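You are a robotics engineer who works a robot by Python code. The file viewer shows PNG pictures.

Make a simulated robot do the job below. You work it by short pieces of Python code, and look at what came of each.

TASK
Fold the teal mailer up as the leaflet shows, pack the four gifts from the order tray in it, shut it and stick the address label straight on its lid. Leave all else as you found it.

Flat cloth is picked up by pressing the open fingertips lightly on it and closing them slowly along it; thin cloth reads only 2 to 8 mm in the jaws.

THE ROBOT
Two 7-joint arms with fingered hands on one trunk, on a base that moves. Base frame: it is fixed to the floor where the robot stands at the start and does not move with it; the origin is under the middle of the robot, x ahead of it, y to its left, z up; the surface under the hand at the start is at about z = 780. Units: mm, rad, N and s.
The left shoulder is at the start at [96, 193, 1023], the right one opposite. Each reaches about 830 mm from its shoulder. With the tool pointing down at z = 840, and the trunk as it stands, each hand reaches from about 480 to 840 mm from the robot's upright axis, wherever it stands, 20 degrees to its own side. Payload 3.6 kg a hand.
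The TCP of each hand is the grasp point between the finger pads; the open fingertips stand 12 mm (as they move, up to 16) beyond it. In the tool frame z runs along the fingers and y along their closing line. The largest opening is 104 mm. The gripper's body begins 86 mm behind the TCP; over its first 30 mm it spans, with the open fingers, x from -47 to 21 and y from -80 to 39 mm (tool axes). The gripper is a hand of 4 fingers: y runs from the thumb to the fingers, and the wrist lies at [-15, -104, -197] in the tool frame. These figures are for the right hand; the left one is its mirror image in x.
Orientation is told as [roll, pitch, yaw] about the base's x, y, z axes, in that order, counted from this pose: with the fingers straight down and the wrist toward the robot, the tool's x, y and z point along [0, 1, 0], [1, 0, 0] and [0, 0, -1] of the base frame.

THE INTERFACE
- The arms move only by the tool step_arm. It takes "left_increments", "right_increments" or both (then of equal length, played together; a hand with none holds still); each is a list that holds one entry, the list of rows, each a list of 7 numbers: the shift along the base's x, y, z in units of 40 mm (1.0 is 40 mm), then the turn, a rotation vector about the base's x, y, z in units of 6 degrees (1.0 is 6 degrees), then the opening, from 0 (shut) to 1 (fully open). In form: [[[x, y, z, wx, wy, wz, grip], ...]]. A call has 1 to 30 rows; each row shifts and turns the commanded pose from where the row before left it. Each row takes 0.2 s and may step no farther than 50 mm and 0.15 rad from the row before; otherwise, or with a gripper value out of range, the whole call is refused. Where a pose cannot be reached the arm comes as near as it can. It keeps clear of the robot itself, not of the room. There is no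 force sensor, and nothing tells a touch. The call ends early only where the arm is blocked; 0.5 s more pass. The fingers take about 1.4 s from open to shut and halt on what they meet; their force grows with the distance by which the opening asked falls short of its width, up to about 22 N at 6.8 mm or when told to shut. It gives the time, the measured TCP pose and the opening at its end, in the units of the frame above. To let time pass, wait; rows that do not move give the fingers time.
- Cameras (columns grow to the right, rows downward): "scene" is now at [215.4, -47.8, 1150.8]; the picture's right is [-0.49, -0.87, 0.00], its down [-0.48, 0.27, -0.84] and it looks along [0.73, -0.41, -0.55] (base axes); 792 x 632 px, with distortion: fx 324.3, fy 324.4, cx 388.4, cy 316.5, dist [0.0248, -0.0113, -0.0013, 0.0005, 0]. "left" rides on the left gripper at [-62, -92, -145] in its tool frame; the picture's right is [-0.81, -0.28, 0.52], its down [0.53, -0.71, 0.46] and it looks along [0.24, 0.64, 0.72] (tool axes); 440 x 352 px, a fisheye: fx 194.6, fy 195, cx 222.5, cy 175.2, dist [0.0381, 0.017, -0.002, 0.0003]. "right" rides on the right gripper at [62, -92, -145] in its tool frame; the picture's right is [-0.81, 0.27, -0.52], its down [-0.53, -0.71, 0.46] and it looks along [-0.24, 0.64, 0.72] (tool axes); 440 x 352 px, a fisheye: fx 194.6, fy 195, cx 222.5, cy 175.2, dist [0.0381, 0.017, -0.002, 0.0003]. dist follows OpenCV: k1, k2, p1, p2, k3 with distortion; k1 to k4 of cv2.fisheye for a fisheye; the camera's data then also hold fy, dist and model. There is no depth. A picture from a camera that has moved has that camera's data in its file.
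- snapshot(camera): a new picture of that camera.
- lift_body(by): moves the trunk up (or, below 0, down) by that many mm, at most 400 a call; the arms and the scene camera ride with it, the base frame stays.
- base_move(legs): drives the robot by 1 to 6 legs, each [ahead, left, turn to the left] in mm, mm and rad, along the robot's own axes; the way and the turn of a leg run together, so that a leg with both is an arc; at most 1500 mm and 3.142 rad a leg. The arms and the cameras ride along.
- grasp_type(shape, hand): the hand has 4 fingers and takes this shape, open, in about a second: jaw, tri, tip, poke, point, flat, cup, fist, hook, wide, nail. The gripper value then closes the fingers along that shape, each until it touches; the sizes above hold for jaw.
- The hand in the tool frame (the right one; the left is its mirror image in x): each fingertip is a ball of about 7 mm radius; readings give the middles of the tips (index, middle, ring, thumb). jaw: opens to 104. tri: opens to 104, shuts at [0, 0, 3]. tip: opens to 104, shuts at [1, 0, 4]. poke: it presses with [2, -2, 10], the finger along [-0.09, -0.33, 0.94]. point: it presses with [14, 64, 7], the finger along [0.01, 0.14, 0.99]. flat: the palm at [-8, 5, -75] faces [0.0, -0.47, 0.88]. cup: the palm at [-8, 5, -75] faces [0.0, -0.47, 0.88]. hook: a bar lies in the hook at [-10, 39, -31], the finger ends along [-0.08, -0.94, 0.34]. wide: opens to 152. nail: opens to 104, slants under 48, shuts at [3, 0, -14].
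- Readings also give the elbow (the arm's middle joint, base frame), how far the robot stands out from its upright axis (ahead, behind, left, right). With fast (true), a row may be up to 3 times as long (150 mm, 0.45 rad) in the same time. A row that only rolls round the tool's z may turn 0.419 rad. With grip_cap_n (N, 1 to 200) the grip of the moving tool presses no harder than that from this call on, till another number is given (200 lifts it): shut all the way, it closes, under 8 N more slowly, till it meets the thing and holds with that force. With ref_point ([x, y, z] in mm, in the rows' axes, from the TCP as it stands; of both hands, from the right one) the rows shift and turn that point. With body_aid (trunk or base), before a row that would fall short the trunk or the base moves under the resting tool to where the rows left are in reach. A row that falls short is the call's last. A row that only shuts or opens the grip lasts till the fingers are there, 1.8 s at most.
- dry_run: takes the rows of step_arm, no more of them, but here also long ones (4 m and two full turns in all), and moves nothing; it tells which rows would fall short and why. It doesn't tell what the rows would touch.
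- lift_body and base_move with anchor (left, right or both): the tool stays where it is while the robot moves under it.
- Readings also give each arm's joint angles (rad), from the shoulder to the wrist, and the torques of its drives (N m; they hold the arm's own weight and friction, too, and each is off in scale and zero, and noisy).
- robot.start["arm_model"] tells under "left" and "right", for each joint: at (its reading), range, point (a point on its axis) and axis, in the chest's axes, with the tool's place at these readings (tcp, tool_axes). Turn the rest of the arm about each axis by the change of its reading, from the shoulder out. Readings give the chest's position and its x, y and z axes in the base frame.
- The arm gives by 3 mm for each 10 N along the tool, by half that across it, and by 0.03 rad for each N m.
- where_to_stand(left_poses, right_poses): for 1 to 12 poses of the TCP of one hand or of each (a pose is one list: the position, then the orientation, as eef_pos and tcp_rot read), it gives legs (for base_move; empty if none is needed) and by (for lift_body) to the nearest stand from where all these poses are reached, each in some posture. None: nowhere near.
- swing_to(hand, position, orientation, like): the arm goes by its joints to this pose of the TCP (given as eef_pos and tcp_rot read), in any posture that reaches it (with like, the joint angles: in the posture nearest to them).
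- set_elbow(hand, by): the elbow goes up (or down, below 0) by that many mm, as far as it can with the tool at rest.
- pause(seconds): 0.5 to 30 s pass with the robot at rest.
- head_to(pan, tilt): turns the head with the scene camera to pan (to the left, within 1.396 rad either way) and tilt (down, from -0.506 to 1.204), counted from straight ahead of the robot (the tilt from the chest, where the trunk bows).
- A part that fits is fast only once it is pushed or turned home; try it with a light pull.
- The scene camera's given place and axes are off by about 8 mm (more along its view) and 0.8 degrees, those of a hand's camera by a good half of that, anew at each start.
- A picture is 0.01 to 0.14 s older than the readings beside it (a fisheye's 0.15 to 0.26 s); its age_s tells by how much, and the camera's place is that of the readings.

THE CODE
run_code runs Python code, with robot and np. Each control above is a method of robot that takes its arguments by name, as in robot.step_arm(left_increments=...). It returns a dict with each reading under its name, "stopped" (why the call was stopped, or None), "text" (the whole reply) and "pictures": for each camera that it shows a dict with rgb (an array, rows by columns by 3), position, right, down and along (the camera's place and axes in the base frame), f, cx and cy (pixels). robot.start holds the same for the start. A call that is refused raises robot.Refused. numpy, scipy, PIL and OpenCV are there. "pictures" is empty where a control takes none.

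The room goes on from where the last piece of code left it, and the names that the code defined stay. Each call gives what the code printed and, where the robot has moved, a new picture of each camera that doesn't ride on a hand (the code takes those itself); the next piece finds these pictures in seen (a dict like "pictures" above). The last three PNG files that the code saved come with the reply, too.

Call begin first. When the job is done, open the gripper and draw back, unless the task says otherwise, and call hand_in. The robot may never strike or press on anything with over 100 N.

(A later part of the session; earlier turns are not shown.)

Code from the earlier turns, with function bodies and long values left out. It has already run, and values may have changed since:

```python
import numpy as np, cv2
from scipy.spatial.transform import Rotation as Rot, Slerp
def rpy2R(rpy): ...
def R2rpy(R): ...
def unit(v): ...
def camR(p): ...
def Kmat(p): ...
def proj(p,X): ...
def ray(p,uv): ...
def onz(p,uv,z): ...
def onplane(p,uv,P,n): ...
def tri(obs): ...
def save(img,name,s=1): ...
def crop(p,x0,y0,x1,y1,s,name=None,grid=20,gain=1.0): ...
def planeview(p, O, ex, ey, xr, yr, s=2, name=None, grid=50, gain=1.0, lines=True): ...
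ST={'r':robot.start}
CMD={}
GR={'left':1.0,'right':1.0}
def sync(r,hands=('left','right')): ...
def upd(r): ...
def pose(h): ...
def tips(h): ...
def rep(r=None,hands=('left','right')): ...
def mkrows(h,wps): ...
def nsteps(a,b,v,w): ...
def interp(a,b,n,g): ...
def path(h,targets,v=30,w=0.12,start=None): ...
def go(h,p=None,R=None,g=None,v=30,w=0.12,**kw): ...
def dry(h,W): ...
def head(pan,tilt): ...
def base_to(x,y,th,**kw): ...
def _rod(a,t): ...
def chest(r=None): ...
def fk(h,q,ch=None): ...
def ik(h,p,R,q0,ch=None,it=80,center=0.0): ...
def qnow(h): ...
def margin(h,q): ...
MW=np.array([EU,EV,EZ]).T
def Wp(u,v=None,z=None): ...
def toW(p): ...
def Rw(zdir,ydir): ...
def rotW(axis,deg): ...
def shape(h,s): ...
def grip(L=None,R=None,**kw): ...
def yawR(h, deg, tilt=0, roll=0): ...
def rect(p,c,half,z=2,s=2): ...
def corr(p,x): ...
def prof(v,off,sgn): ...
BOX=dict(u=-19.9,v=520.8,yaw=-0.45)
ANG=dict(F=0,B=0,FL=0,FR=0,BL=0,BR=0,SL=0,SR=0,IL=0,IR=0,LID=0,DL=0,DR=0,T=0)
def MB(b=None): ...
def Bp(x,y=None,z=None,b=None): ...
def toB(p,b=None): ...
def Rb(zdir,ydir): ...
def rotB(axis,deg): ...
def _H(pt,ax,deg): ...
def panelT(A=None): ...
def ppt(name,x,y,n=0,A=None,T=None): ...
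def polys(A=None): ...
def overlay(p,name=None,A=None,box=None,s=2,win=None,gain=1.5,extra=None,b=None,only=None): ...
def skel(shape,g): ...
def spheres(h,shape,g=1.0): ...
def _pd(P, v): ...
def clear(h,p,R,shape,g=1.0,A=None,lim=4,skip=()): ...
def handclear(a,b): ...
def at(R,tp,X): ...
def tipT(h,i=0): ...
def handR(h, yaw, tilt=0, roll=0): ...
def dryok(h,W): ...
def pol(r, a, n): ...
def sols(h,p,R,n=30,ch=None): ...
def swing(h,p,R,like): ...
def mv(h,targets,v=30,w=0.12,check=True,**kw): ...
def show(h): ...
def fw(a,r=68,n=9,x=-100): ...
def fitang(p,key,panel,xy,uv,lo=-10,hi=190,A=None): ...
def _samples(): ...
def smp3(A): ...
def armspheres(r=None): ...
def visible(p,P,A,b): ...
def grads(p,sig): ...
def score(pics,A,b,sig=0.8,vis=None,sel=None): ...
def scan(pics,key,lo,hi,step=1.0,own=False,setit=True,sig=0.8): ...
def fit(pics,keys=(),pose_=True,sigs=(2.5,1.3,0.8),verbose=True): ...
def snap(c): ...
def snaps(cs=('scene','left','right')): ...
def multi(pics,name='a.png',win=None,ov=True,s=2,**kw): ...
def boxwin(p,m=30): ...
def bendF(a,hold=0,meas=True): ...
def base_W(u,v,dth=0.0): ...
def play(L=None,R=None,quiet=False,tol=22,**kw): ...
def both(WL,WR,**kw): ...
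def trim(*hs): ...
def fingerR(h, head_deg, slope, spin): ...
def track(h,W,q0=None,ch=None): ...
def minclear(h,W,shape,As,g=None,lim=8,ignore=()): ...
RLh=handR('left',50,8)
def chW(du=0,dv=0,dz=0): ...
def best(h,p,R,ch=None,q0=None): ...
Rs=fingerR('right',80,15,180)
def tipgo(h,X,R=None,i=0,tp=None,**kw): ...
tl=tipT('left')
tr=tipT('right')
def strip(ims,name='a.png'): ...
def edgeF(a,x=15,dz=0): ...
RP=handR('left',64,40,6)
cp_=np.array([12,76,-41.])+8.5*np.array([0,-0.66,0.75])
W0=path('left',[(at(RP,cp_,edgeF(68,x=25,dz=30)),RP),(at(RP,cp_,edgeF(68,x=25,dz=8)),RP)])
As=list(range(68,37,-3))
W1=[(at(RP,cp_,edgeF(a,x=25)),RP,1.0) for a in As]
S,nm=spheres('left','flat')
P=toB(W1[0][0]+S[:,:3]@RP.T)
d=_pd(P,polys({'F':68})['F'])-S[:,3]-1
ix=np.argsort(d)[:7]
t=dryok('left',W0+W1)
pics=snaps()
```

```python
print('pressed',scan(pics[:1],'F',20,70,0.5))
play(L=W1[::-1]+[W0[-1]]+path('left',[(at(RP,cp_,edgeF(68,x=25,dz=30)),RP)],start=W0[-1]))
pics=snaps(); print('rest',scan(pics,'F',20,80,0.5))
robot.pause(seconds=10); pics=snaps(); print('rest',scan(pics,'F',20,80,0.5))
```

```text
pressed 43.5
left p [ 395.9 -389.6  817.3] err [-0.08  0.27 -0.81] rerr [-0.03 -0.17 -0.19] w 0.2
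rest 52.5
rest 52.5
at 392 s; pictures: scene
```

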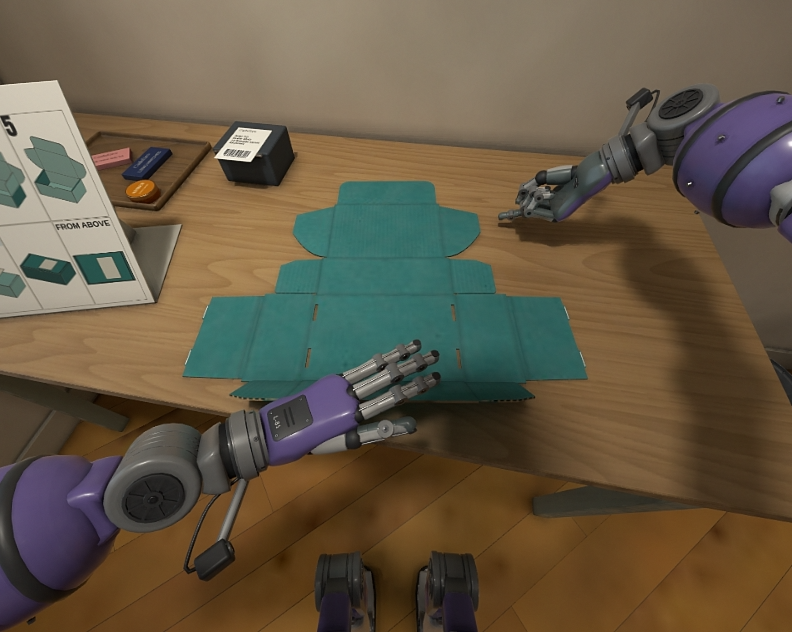

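```python
def chStance(u,v,dth,dz=0):
    cp,cR=chest(); bx,by,bt=ST['r']['robot x, y, heading']; Rz=Rot.from_euler('z',-0.213+dth-bt).as_matrix(); X=Wp(u,v,0)
    return np.array([X[0],X[1],dz])+Rz@(cp-[bx,by,0]),Rz@cR
qR=[1.57,0.81,-1.13,1.08,2.04,-1.25,1.7]
Rg=handR('left',0,25); Xg=Bp(10,-76.7-pol(62,56,0)[0],pol(62,56,0)[1])
for u,v,d in [(-10,40,0.35),(-10,20,0.45),(-40,40,0.4),(20,20,0.45),(-10,0,0.6),(-60,60,0.3),(20,-10,0.6)]:
    ch=chStance(u,v,d)
    a=best('left',Xg,Rg,ch); b=best('left',Xg+MW@np.array([0,15,110]),handR('left',0,15),ch); c=best('right',at(Rs,tr,Bp(165,240,8)),Rs,ch,qR); e=best('left',at(RLh,tl,Bp(20,5,8)),RLh,ch)
    print(u,v,d,a[1],b[1],c[1],c[0][0],e[1],a[0][1],b[0][1])
```

```text
-10 40 0.35 0.27 0.09 0.76 0.0 0.76 [ 0.67  0.11 -1.23  2.24 -0.63 -1.43  0.76] [ 1.83  0.06 -1.52  2.3   0.45 -1.91  1.58]
-10 20 0.45 0.38 0.2 0.7 0.0 0.63 [ 0.76  0.04 -1.26  2.14 -0.54 -1.39  0.76] [ 1.81 -0.02 -1.51  2.18  0.43 -1.8   1.47]
-40 40 0.4 0.37 0.1 0.72 0.0 0.66 [ 0.67  0.   -1.3   2.14 -0.66 -1.43  0.77] [ 1.83 -0.08 -1.54  2.2   0.44 -1.91  1.57]
20 20 0.45 0.32 0.23 0.8 0.0 0.7 [ 0.77  0.12 -1.21  2.2  -0.48 -1.37  0.75] [ 1.8   0.09 -1.48  2.24  0.44 -1.77  1.44]
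-10 0 0.6 0.38 0.25 0.59 0.0 0.38 [ 1.09 -0.02 -1.49  2.   -0.34 -1.42  1.  ] [ 1.8  -0.15 -1.5   2.01  0.43 -1.66  1.35]
-60 60 0.3 0.34 0.13 0.7 0.0 0.67 [ 0.58  0.   -1.3   2.18 -0.8  -1.46  0.78] [ 2.11 -0.11 -1.69  2.25  0.68 -1.88  1.95]
20 -10 0.6 0.45 0.34 0.6 0.0 0.41 [ 1.12  0.05 -1.45  2.02 -0.28 -1.37  0.99] [ 1.79 -0.06 -1.47  2.03  0.44 -1.61  1.3 ]
at 392 s; pictures: none, as the robot has not moved
```

```python
ANG['F']=52.5
mv('right',[(at(Rs,tr,Bp(260,150,140)),Rs)])
base_W(20,10); base_W(20,10,0.5)
head(-0.45,0.85)
print(toB(pose('left')[0]),toB(pose('right')[0]),qnow('left'))
shape('left','jaw')
pics=snaps(); fit(pics,['F'])
Rg=handR('left',0,30); o=pol(64,53,0); Xg=Bp(15,-76.7-o[0],o[1])
WL=path('left',[(Xg-Rg[:,2]*70,Rg,0.5),(Xg,Rg)]); print(dryok('left',WL),minclear('left',WL,'jaw',ANG))
WR=path('right',[(at(Rs,tr,Bp(230,240,120)),Rs),(at(Rs,tr,Bp(205,240,20)),Rs)]); print(dryok('right',WR),minclear('right',WR,'point',ANG))
```

```text
right p [ 610.  -692.2  982.3] err [ 0.15 -0.82 -0.18] rerr [-0.07 -0.08 -0.66] w 0.1
base None [21.9, -349.0, -0.217]
base None [21.9, -349.5, 0.292]
[-107.08 -264.64   37.7 ] [-27.67  98.7  203.6 ] [ 0.43  1.04 -0.81  2.36  1.3  -0.13 -0.65]
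BOX {'u': -22.0, 'v': 523.9, 'yaw': -1.0} {'F': 51.3} score 414
left hand would fall short: row 4 (row 4: joint 4 at its end (1 is at the shoulder); short by 27.0 mm and 0.087 rad; another posture of the arm reaches the last pose; with body_aid the robot looks for a place from which the rows are in reach)
left fingertips at the last pose, as now bent (base frame): [[469.0, -424.0, 859.0], [476.0, -408.0, 860.0], [480.0, -392.0, 865.0], [375.0, -404.0, 802.0]] {}
every row is in reach {}
at 399 s; pictures: scene
```

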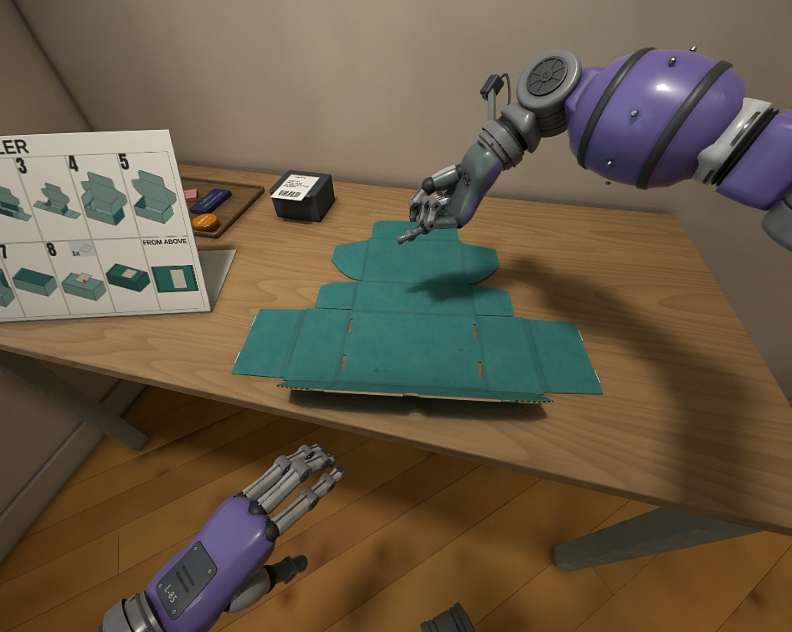

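```python
Rm=handR('left',20,20)
WL=path('left',[(Bp(-40,-170,130),Rm,0.45),(Xg-Rg[:,2]*50,Rg),(Xg,Rg)]); print(dryok('left',WL),minclear('left',WL,'jaw',ANG))
both(WL,WR); trim(); show('left'); show('right')
pics=snaps(); multi(pics[1:],'a.png')
```

```text
left hand would fall short: row 2, 3, 4, 5 (row 2: joint 4 at its end (1 is at the shoulder); short by 8.0 mm and 0.017 rad; another posture of the arm reaches the last pose; with body_aid the robot looks for a place from which the rows are in reach)
left fingertips at the last pose, as now bent (base frame): [[469.0, -424.0, 859.0], [476.0, -408.0, 860.0], [480.0, -392.0, 866.0], [375.0, -404.0, 803.0]] {}
Traceback (most recent call last):
  File "code49", line 4, in <module>
    both(WL,WR); trim(); show('left'); show('right')
    ~~~~^^^^^^^
RuntimeError: left hand would fall short: row 2, 3, 4, 5 (row 2: joint 4 at its end (1 is at the shoulder); short by 8.0 mm and 0.017 rad; another posture of the arm reaches the last pose; with body_aid the robot looks for a place from which the rows are in reach)
left fingertips at the last pose, as now bent (base frame): [[469.0, -424.0, 859.0], [476.0, -408.0, 860.0], [480.0, -392.0, 866.0], [375.0, -404.0, 803.0]]
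at 399 s; pictures: scene
```

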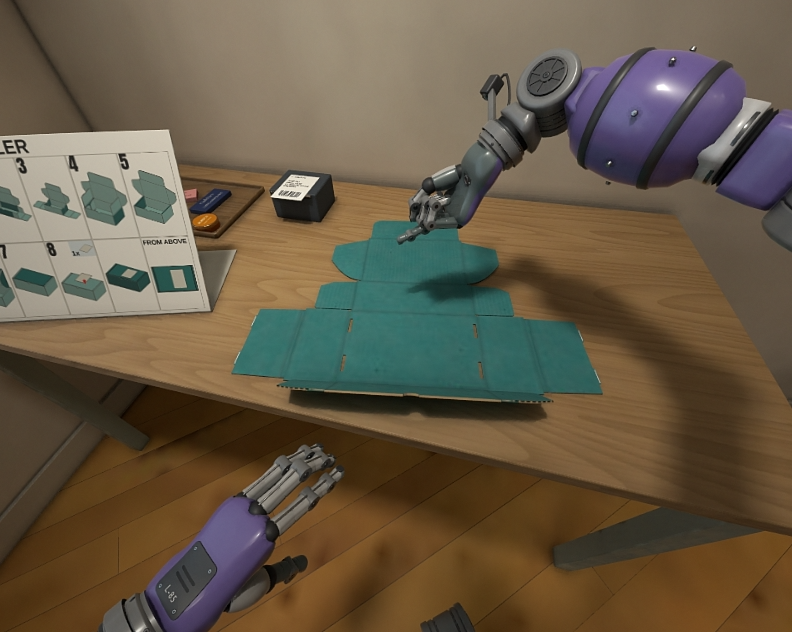

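```python
for q4 in (0.3,0.6,2.0,2.2,2.3,2.4,2.5):
    q=qnow('left').copy(); q[3]=q4; x,Rx,P,A=fk('left',q); print(q4,round(np.linalg.norm(P[5]-P[1])),end='; ')
lib7=r'''
def shoulder(h): return fk(h,qnow(h))[2][1]
def wristp(h,p,R): return p+R@np.array([-15 if h=='right' else 15,-104,-197])
def wdist(h,W):
    s=shoulder(h); return np.array([np.linalg.norm(wristp(h,w[0],w[1])-s) for w in W])
def plan(h,p,R,g=None,shape=None,cl=8,tries=150,v=30,w=0.12,pre=(),seed=0,dmin=292,verbose=True):
    # free-air path from the present pose (through pre) to p,R; one or two random vias
    shape=shape or ST['r'][h+'_shape']; rg=np.random.default_rng(seed); W0=path(h,list(pre),v,w) if pre else []
    a=W0[-1][:2] if W0 else CMD[h]; g=GR[h] if g is None else g; nd=0
    for k in range(tries):
        vias=[]
        if k>0:
            n=1 if k<tries//2 else 2; s=min(30+k*3,140)
            for t in (np.arange(n)+1)/(n+1):
                m=interp(a,(p,R),100,g)[int(t*100)-1]
                vias.append((m[0]+rg.normal(0,s*0.6,3)+[0,0,s*0.4],Rot.from_rotvec(rg.normal(0,s/600,3)).as_matrix()@m[1],g))
        W=path(h,vias+[(p,R,g)],v,w,start=a); d=wdist(h,W)
        if d.min()<min(dmin,d[0]+2,d[-1]-2) or d.max()>max(655,d[-1]+1,d[0]+1): continue
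        c=minclear(h,W,shape,ANG,lim=cl)
        if c: 
            last=c; continue
        if 'OBST' in globals() and min(OBST(h,x[0],x[1],shape,g) for x in W)<20: continue
        o='left' if h=='right' else 'right'; so=ST['r'][o+'_shape']
        if min(handclear((h,x[0],x[1],shape,g),(o,*CMD[o],so,GR[o])) for x in W)<15: continue
        t=dryok(h,W0+W); nd+=1
        if 'every row' in t: return W0+W
        if nd>8: break
    raise RuntimeError('no path '+str(locals().get('t'))+str(locals().get('last')))
def goto(h,p,R,g=None,quiet=False,**kw):
    W=plan(h,np.array(p,float),R,g,**kw); r=play(**{('L' if h=='left' else 'R'):W},quiet=quiet); trim(h); return r
'''
open('lib7.py','w').write(lib7); exec(lib7)
print(wdist('left',WL).round())
goto('left',Xg-Rg[:,2]*45,Rg,0.45)
mv('left',[(Xg,Rg)],v=12)
mv('right',[(at(Rs,tr,Bp(230,240,120)),Rs),(at(Rs,tr,Bp(205,240,20)),Rs)]); trim()
show('left'); show('right')
pics=snaps(); multi(pics[1:],'a.png')
```

```text
0.3 602; 0.6 590; 2.0 374; 2.2 325; 2.3 299; 2.4 273; 2.5 246; [258. 239. 229. 230. 243. 250. 263. 281. 302. 322. 342.]
Traceback (most recent call last):
  File "code50", line 37, in <module>
    goto('left',Xg-Rg[:,2]*45,Rg,0.45)
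    ~~~~^^^^^^^^^^^^^^^^^^^^^^^^^^^^^^
RuntimeError: no path 0.6666666666666666{'F': ('ring2', -8.1, 9), 'table': ('thumb2', 6.2, 10)}
at 399 s; pictures: scene
```

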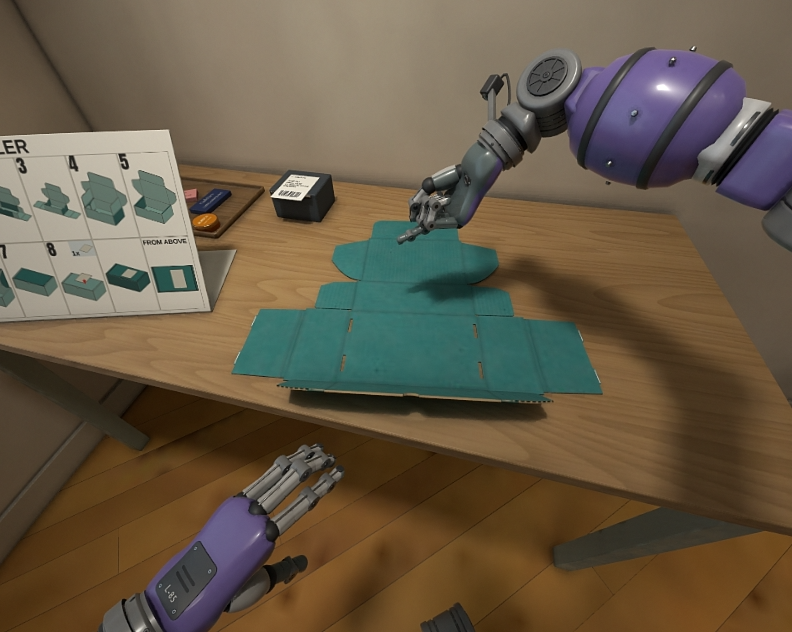

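```python
lib7=lib7.replace('dmin=292','dmin=258').replace('max(655','max(596'); open('lib7.py','w').write(lib7); exec(lib7)
goto('left',Xg-Rg[:,2]*45,Rg,0.45)
mv('left',[(Xg,Rg)],v=12)
mv('right',[(at(Rs,tr,Bp(230,240,120)),Rs),(at(Rs,tr,Bp(205,240,20)),Rs)]); trim()
show('left'); show('right')
pics=snaps(); multi(pics[1:],'a.png')
```

```text
left p [ 397.  -400.3  871.6] err [0.17 0.56 0.52] rerr [-0.28  0.1  -0.11] w 47.1
left p [ 418.5 -406.2  833. ] err [-0.23 -0.18  0.89] rerr [ 0.26 -0.2  -0.17] w 47.1
right p [ 710.4 -659.6  863.3] err [-1.29 -0.18  0.82] rerr [0.05 0.06 0.07] w 0.1
left tcp [  15.18 -115.62   53.1 ] cmd [  15.18 -115.62   53.1 ] tipsB [[21.0, -87.1, 65.0], [4.1, -87.2, 65.8], [-13.0, -89.5, 69.0], [14.2, -141.4, 34.6]] tq [ 6.27 -3.09  2.88  5.16 -0.61  0.68  0.04]
right tcp [195.06 226.77  83.3 ] cmd [195.06 226.77  83.3 ] tipsB [[205.1, 239.0, 21.8], [248.0, 208.7, 97.3], [251.1, 191.2, 100.9], [228.5, 238.7, 55.2]] tq [ 8.71 11.27  6.91  0.03  0.69 -0.03 -0.12]
at 408 s; pictures: scene, a.png
```

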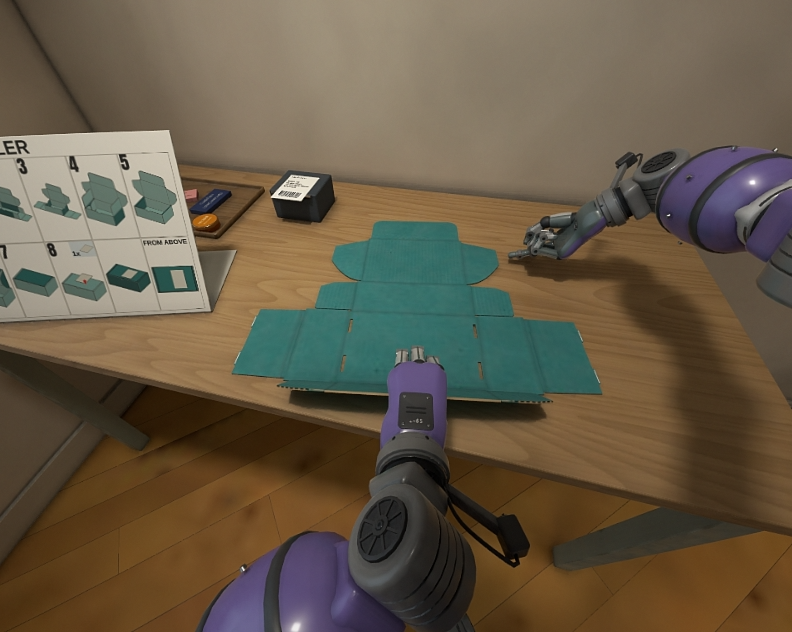

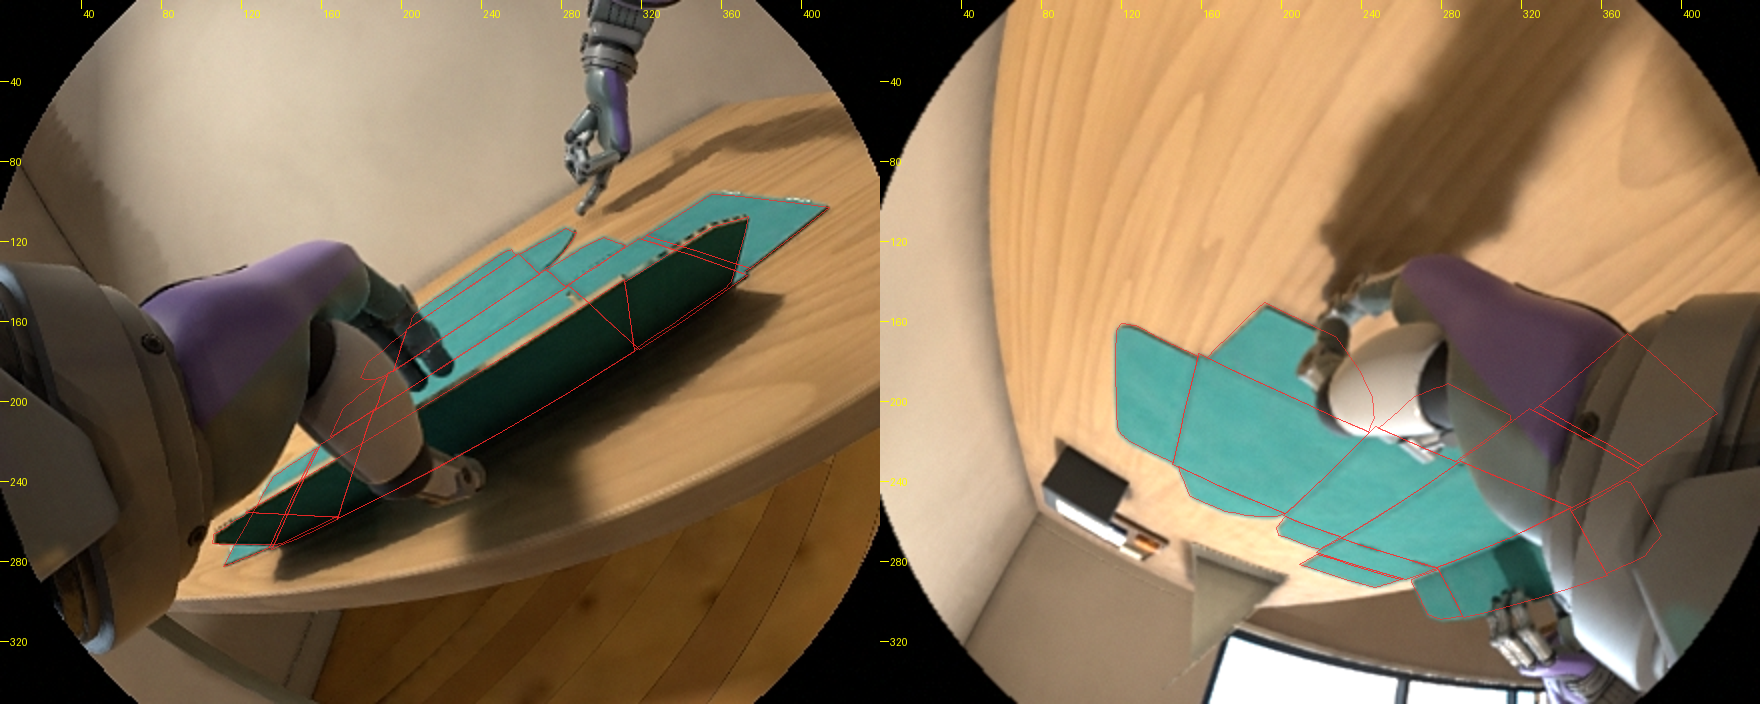

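```python
grip(L=0.0,grip_cap_n=12); show('left')
def liftpose(t):
    h=115*t; a=54+20*t; o=pol(64,a,0); return (Bp(15,-76.7+14*t*t-o[0],h+o[1]),handR('left',0,30-20*t))
WLift=path('left',[liftpose(t) for t in np.linspace(0.1,1,10)],v=13); print(dryok('left',WLift))
mv('left',[liftpose(t) for t in np.linspace(0.1,1,10)],v=13); show('left')
pics=snaps(); multi(pics[1:],'a.png',ov=False)
```

```text
left p [ 418.3 -406.2  833.4] err [ 0.  -0.1  0.3] rerr [ 0.1  -0.02  0.  ] w 0.0
left tcp [  15.28 -115.59   53.4 ] cmd [  15.18 -115.62   53.1 ] tipsB [[21.1, -110.0, 52.7], [4.4, -109.1, 53.5], [-12.5, -110.2, 54.9], [15.4, -122.5, 46.0]] tq [ 5.4  -2.51  2.44  4.65 -0.52  0.57  0.09]
every row is in reach
left p [ 453.9 -414.9  956.1] err [ 1.22 -0.9  -1.42] rerr [0.24 0.03 0.27] w 0.0
left tcp [ 15.6  -78.95 176.1 ] cmd [ 15.   -80.34 177.52] tipsB [[22.6, -75.4, 172.7], [4.6, -73.8, 173.2], [-13.0, -76.4, 176.2], [16.0, -87.2, 171.9]] tq [11.35 -2.95  5.03  2.74 -0.57  0.63  0.04]
at 413 s; pictures: scene, a.png
```

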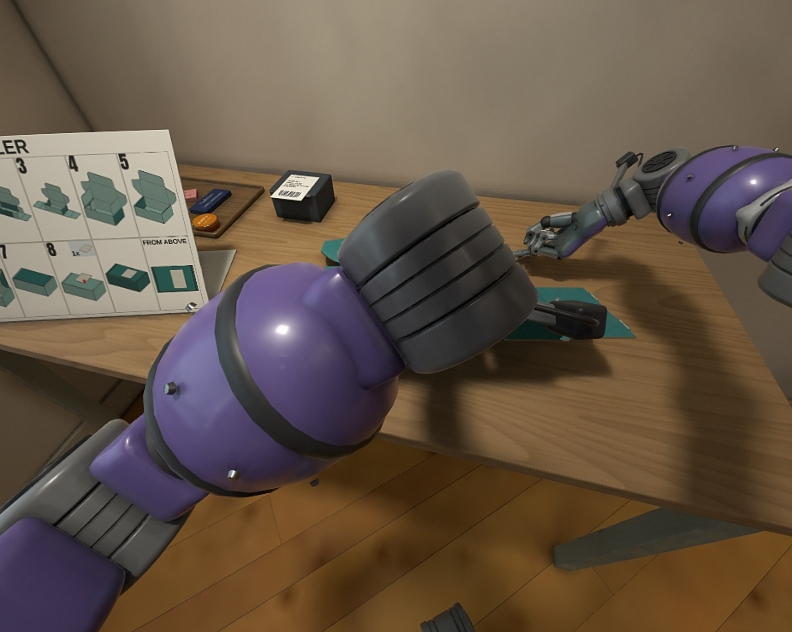

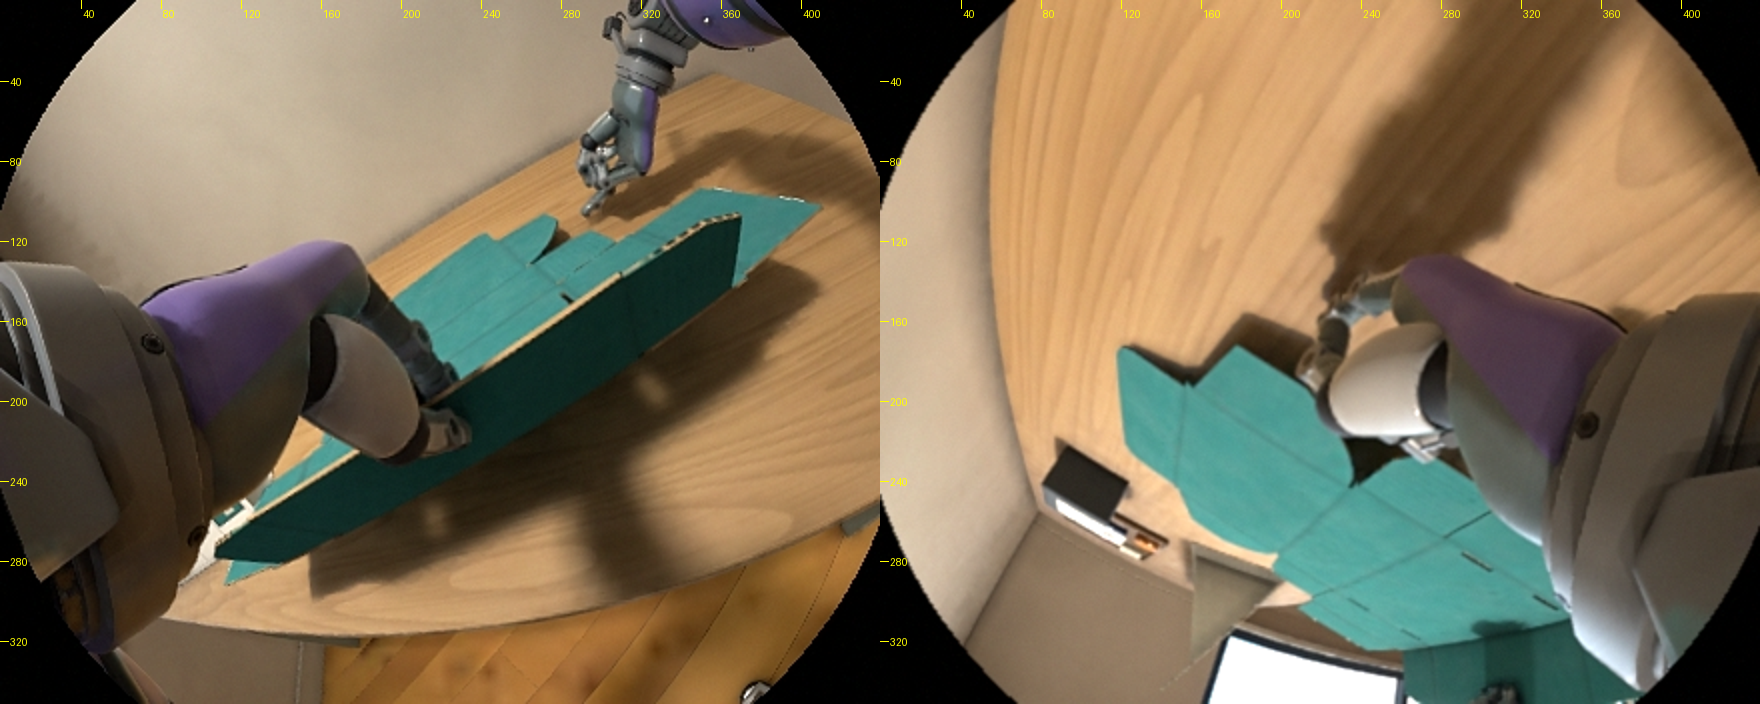

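```python
strip([crop(pics[1],220,80,320,140,8,grid=10,gain=1.5),crop(pics[2],110,150,250,250,6,grid=10,gain=1.3)])
```

```text
at 413 s; pictures: a.png
```

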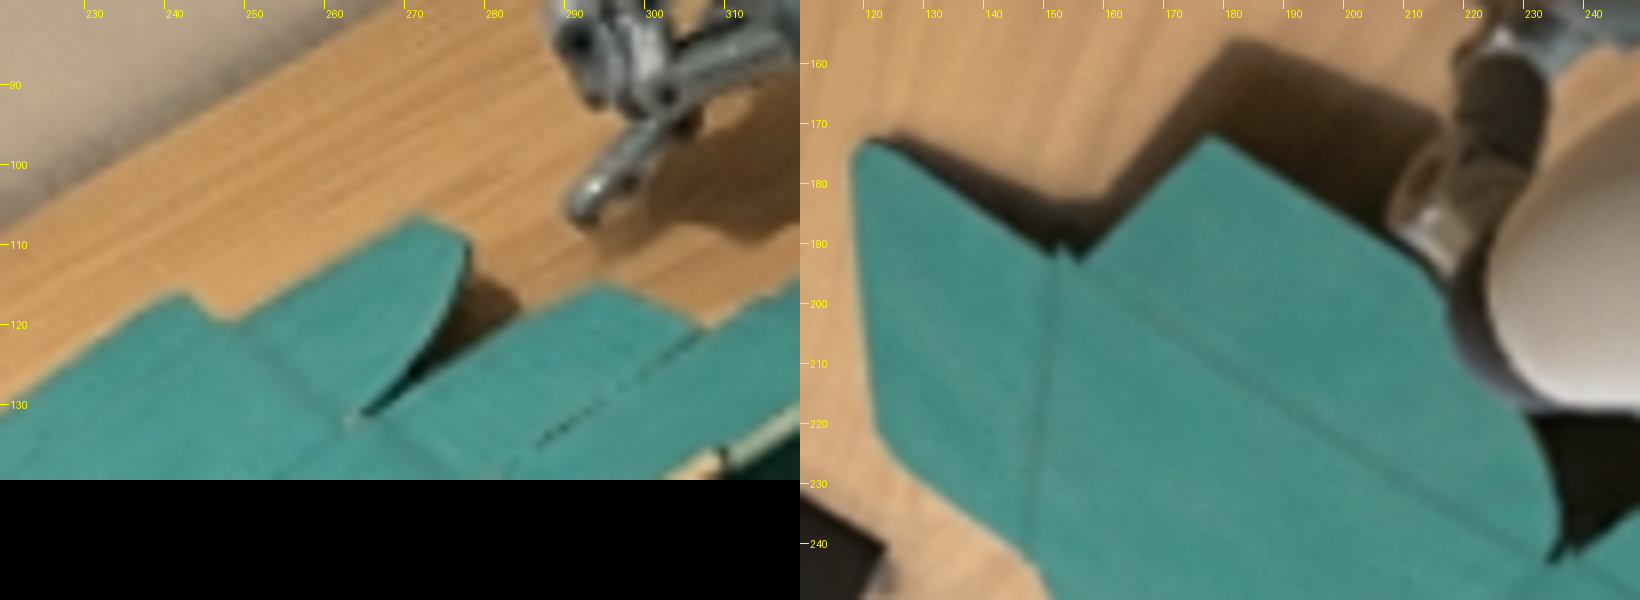

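```python
for a,b in [((271.5,106),(178,171.5)),((278.2,109.5),(213,193)),((264.5,131.5),(234.5,243.5)),((248,119.5),(153,190.5))]:
    X,e=tri([(pics[1],a),(pics[2],b)]); print(toB(X),e)
```

```text
[160.96 282.46  26.79] [1.2, 1.2]
[163.39 232.08  36.38] [1.1, 1.1]
[ 98.15 165.06  50.56] [0.6, 0.6]
[ 84.7  311.01  16.11] [1.3, 1.3]
at 413 s; pictures: none, as the robot has not moved
```

```python
tr=tipT('right')
tipgo('right',Bp(190,240,11),tp=tr,v=8,quiet=True); tipgo('right',Bp(147,242,11),tp=tr,v=8); show('right')
mv('left',[liftpose(t) for t in np.linspace(0.9,0,10)],v=13); show('left')
pics=snaps(); multi(pics[1:],'a.png',ov=False)
```

```text
right p [ 728.6 -603.9  852.1] err [ 1.95 -0.21 -0.43] rerr [-0.04  0.06  0.17] w 0.1
right tcp [136.67 231.73  72.1 ] cmd [136.92 229.78  72.53] tipsB [[146.8, 243.9, 10.6], [189.6, 213.8, 86.2], [192.8, 196.3, 89.8], [170.1, 243.8, 44.0]] tq [10.17  9.3   7.65 -0.33  0.56  0.02 -0.1 ]
left p [ 418.9 -406.6  834.5] err [-0.71 -0.38  1.72] rerr [-0.09 -0.18  0.32] w 0.0
left tcp [  15.53 -114.92   54.5 ] cmd [  15.   -114.32   52.78] tipsB [[23.1, -110.2, 52.7], [4.7, -110.8, 53.0], [-11.7, -114.2, 55.1], [16.0, -121.8, 46.9]] tq [ 8.24 -0.29  4.51  2.75 -0.33 -0.11 -0.02]
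at 419 s; pictures: scene, a.png
```

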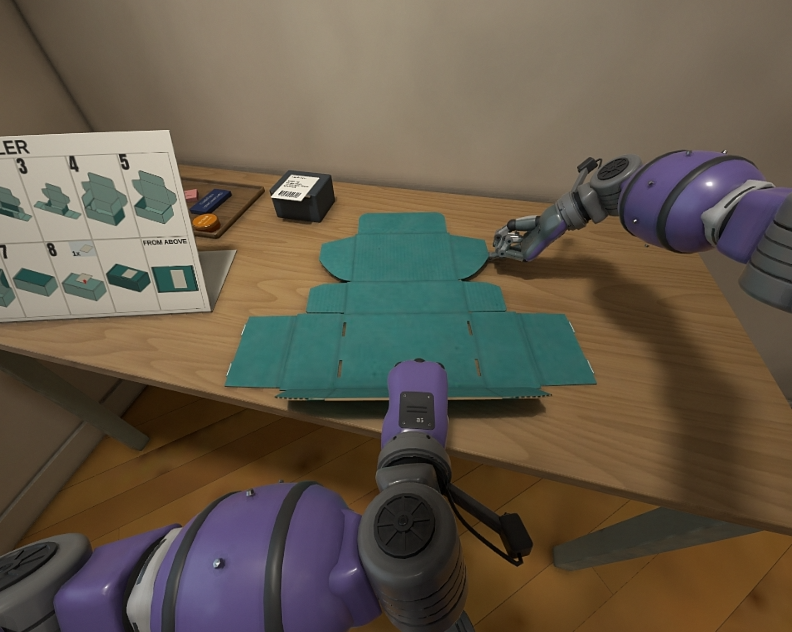

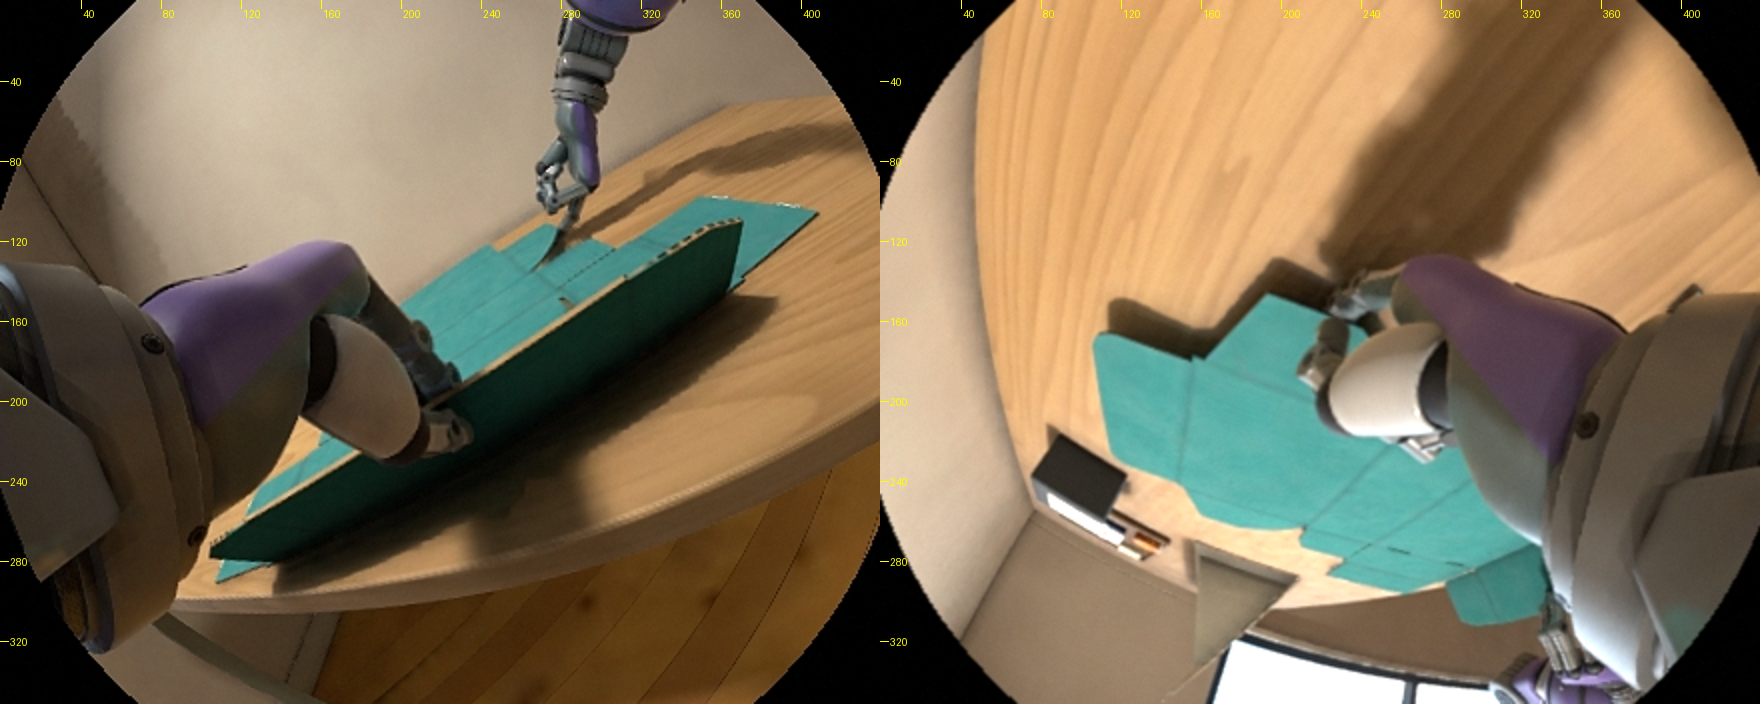

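```python
grip(L=0.45)
Rg=CMD['left'][1]
mv('left',[(CMD['left'][0]-Rg[:,2]*45,Rg)],v=12); trim('left')
ANG['B']=5; ANG['DR']=3; BOX['yaw']+=3; BOX['u']-=4
pics=snaps(); fit(pics,['F','B','LID','DR'])
RLh=handR('left',50,8); tl=np.array([-13.5,63,0.])
goto('left',at(RLh,tl,Bp(20,10,115)),RLh)
shape('left','point')
pics=snaps(); fit(pics,['F','B','LID','DR']); overlay(pics[0],'a.png',win=(200,160,640,440),s=3); show('right')
```

```text
left p [ 420.5 -406.   830.9] err [ 0.89  0.22 -1.88] rerr [-0.01 -0.02  0.29] w 46.3
left p [ 399.1 -401.1  870. ] err [ 1.4  -0.03 -1.75] rerr [ 0.09 -0.04  0.35] w 47.3
BOX {'u': -27.2, 'v': 521.7, 'yaw': 4.2} {'F': 51.9, 'B': 5.0, 'LID': -2.5, 'DR': 5.7} score 440
left p [ 518.8 -373.5  887.8] err [-0.   -0.12  1.57] rerr [-0.02 -0.22  0.19] w 47.3
BOX {'u': -29.9, 'v': 520.0, 'yaw': 3.6} {'F': 52.3, 'B': 5.0, 'LID': -2.9, 'DR': 5.9} score 413
right tcp [163.37 223.72  71.1 ] cmd [163.22 221.32  72.53] tipsB [[174.2, 235.4, 9.6], [214.7, 201.5, 85.2], [216.4, 183.8, 88.9], [197.7, 233.0, 43.1]] tq [10.11  9.68  8.02 -0.13  0.63  0.   -0.11]
at 425 s; pictures: scene, a.png
```

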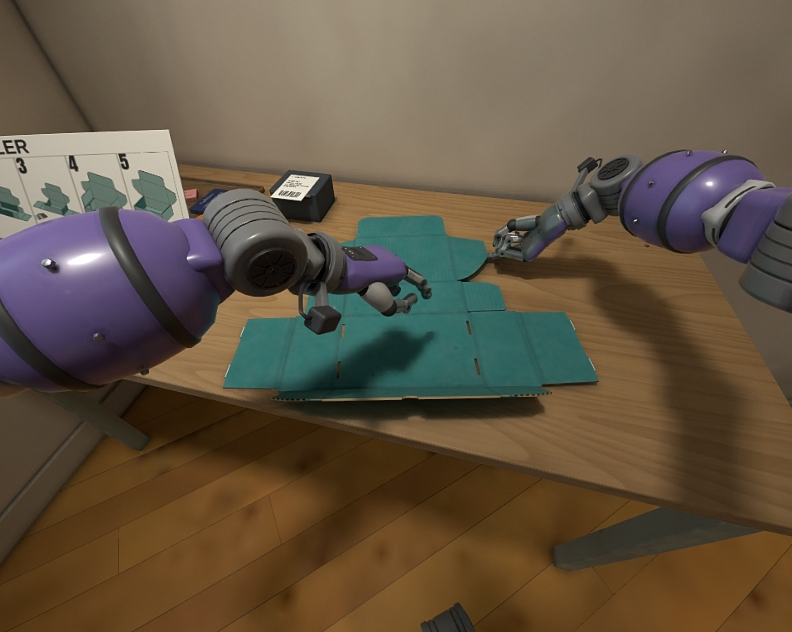

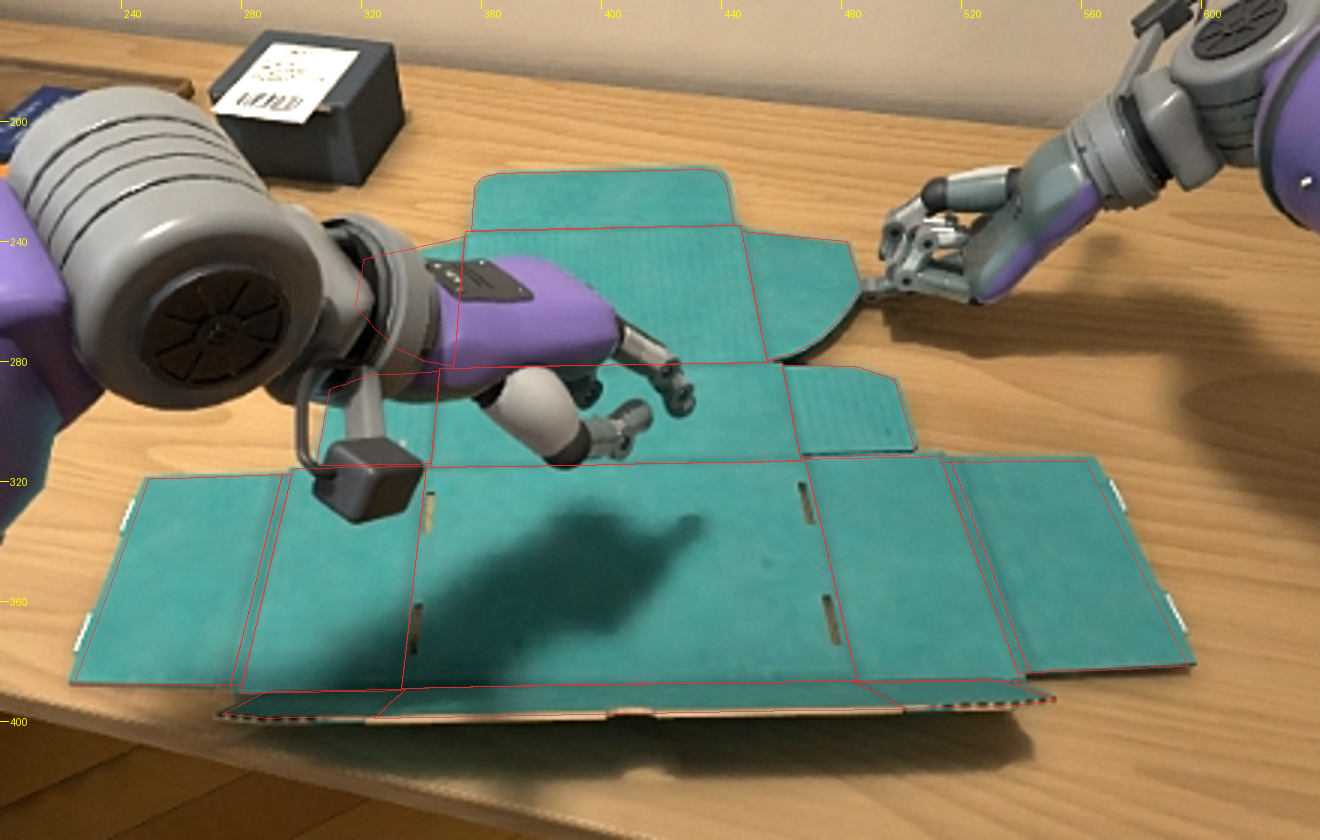

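```python
tl=tipT('left')
tipgo('left',Bp(25,10,25),tp=tl,v=15,quiet=True); tipgo('left',Bp(25,10,0),tp=tl,v=5,quiet=True); show('left')
pics=snaps(); fit(pics,['F','B','LID','DR'])
tr=tipT('right')
def bk(a,r=160,x=166): 
    return Bp(x,76.7+r*np.cos(np.radians(a)),1+r*np.sin(np.radians(a)))
def bkR(a): return fingerR('right',82,max(0,15-a*0.4),180-min(a,85))
X0=toB(tips('right')[0]); print(X0)
T_=[(at(bkR(4),tr,bk(3.7)),bkR(4))]+[(at(bkR(a),tr,bk(a,x=166-min(a,30)/30*2)),bkR(a)) for a in range(8,61,4)]
W_=path('right',T_,v=12); print(dryok('right',W_),wdist('right',W_).round())
mv('right',T_[:1],v=3); mv('right',T_[1:],v=12); show('right'); show('left')
ANG.update(B=50,LID=12,DR=15)
pics=snaps(); scan(pics,'B',35,65,own=True); fit(pics,['B','LID','DR']); overlay(pics[0],'a.png',win=(200,100,640,440),s=3); multi(pics[1:],'b.png')
```

```text
left tcp [-32.31 -22.15  -3.4 ] cmd [-33.77 -21.97  -9.61] tipsB [[24.4, 8.0, 7.7], [-50.4, -25.8, 52.9], [-63.0, -15.7, 57.1], [-2.3, -19.3, 28.4]] tq [10.92  0.19  3.38  0.44 -0.09 -0.49 -0.14]
BOX {'u': -32.1, 'v': 518.4, 'yaw': 3.3} {'F': 51.1, 'B': 3.1, 'LID': 0.8, 'DR': 8.0} score 391
[174.13 236.17   9.33]
every row is in reach [579. 585. 580. 575. 565. 555. 545. 535. 525. 515. 505. 494. 483. 472. 461. 451. 442.]
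right p [ 724.2 -595.9  852. ] err [ 0.85  0.9  -0.9 ] rerr [-0.25 -0.19  0.12] w 95.9
right p [ 601.3 -583.   938.6] err [ 1.45  0.96 -0.22] rerr [-0.18  0.14 -0.27] w 0.0
right tcp [163.33  96.56 158.6 ] cmd [164.51  95.27 158.82] tipsB [[163.3, 157.2, 140.2], [219.3, 84.9, 151.3], [224.8, 74.0, 137.8], [191.2, 132.2, 156.5]] tq [ 4.29 16.01 10.09  2.17  0.63 -0.36 -0.18]
left tcp [-28.28 -20.23  -3.4 ] cmd [-31.37 -20.61  -9.61] tipsB [[28.2, 9.6, 7.7], [-46.8, -24.2, 52.8], [-59.5, -14.3, 56.8], [1.5, -17.3, 28.6]] tq [10.31  0.84  2.07  0.44 -0.08 -1.28 -0.18]
BOX {'u': -32.2, 'v': 519.0, 'yaw': 3.3} {'B': 49.6, 'LID': 7.7, 'DR': 23.7} score 425
at 433 s; pictures: scene, a.png, b.png
```

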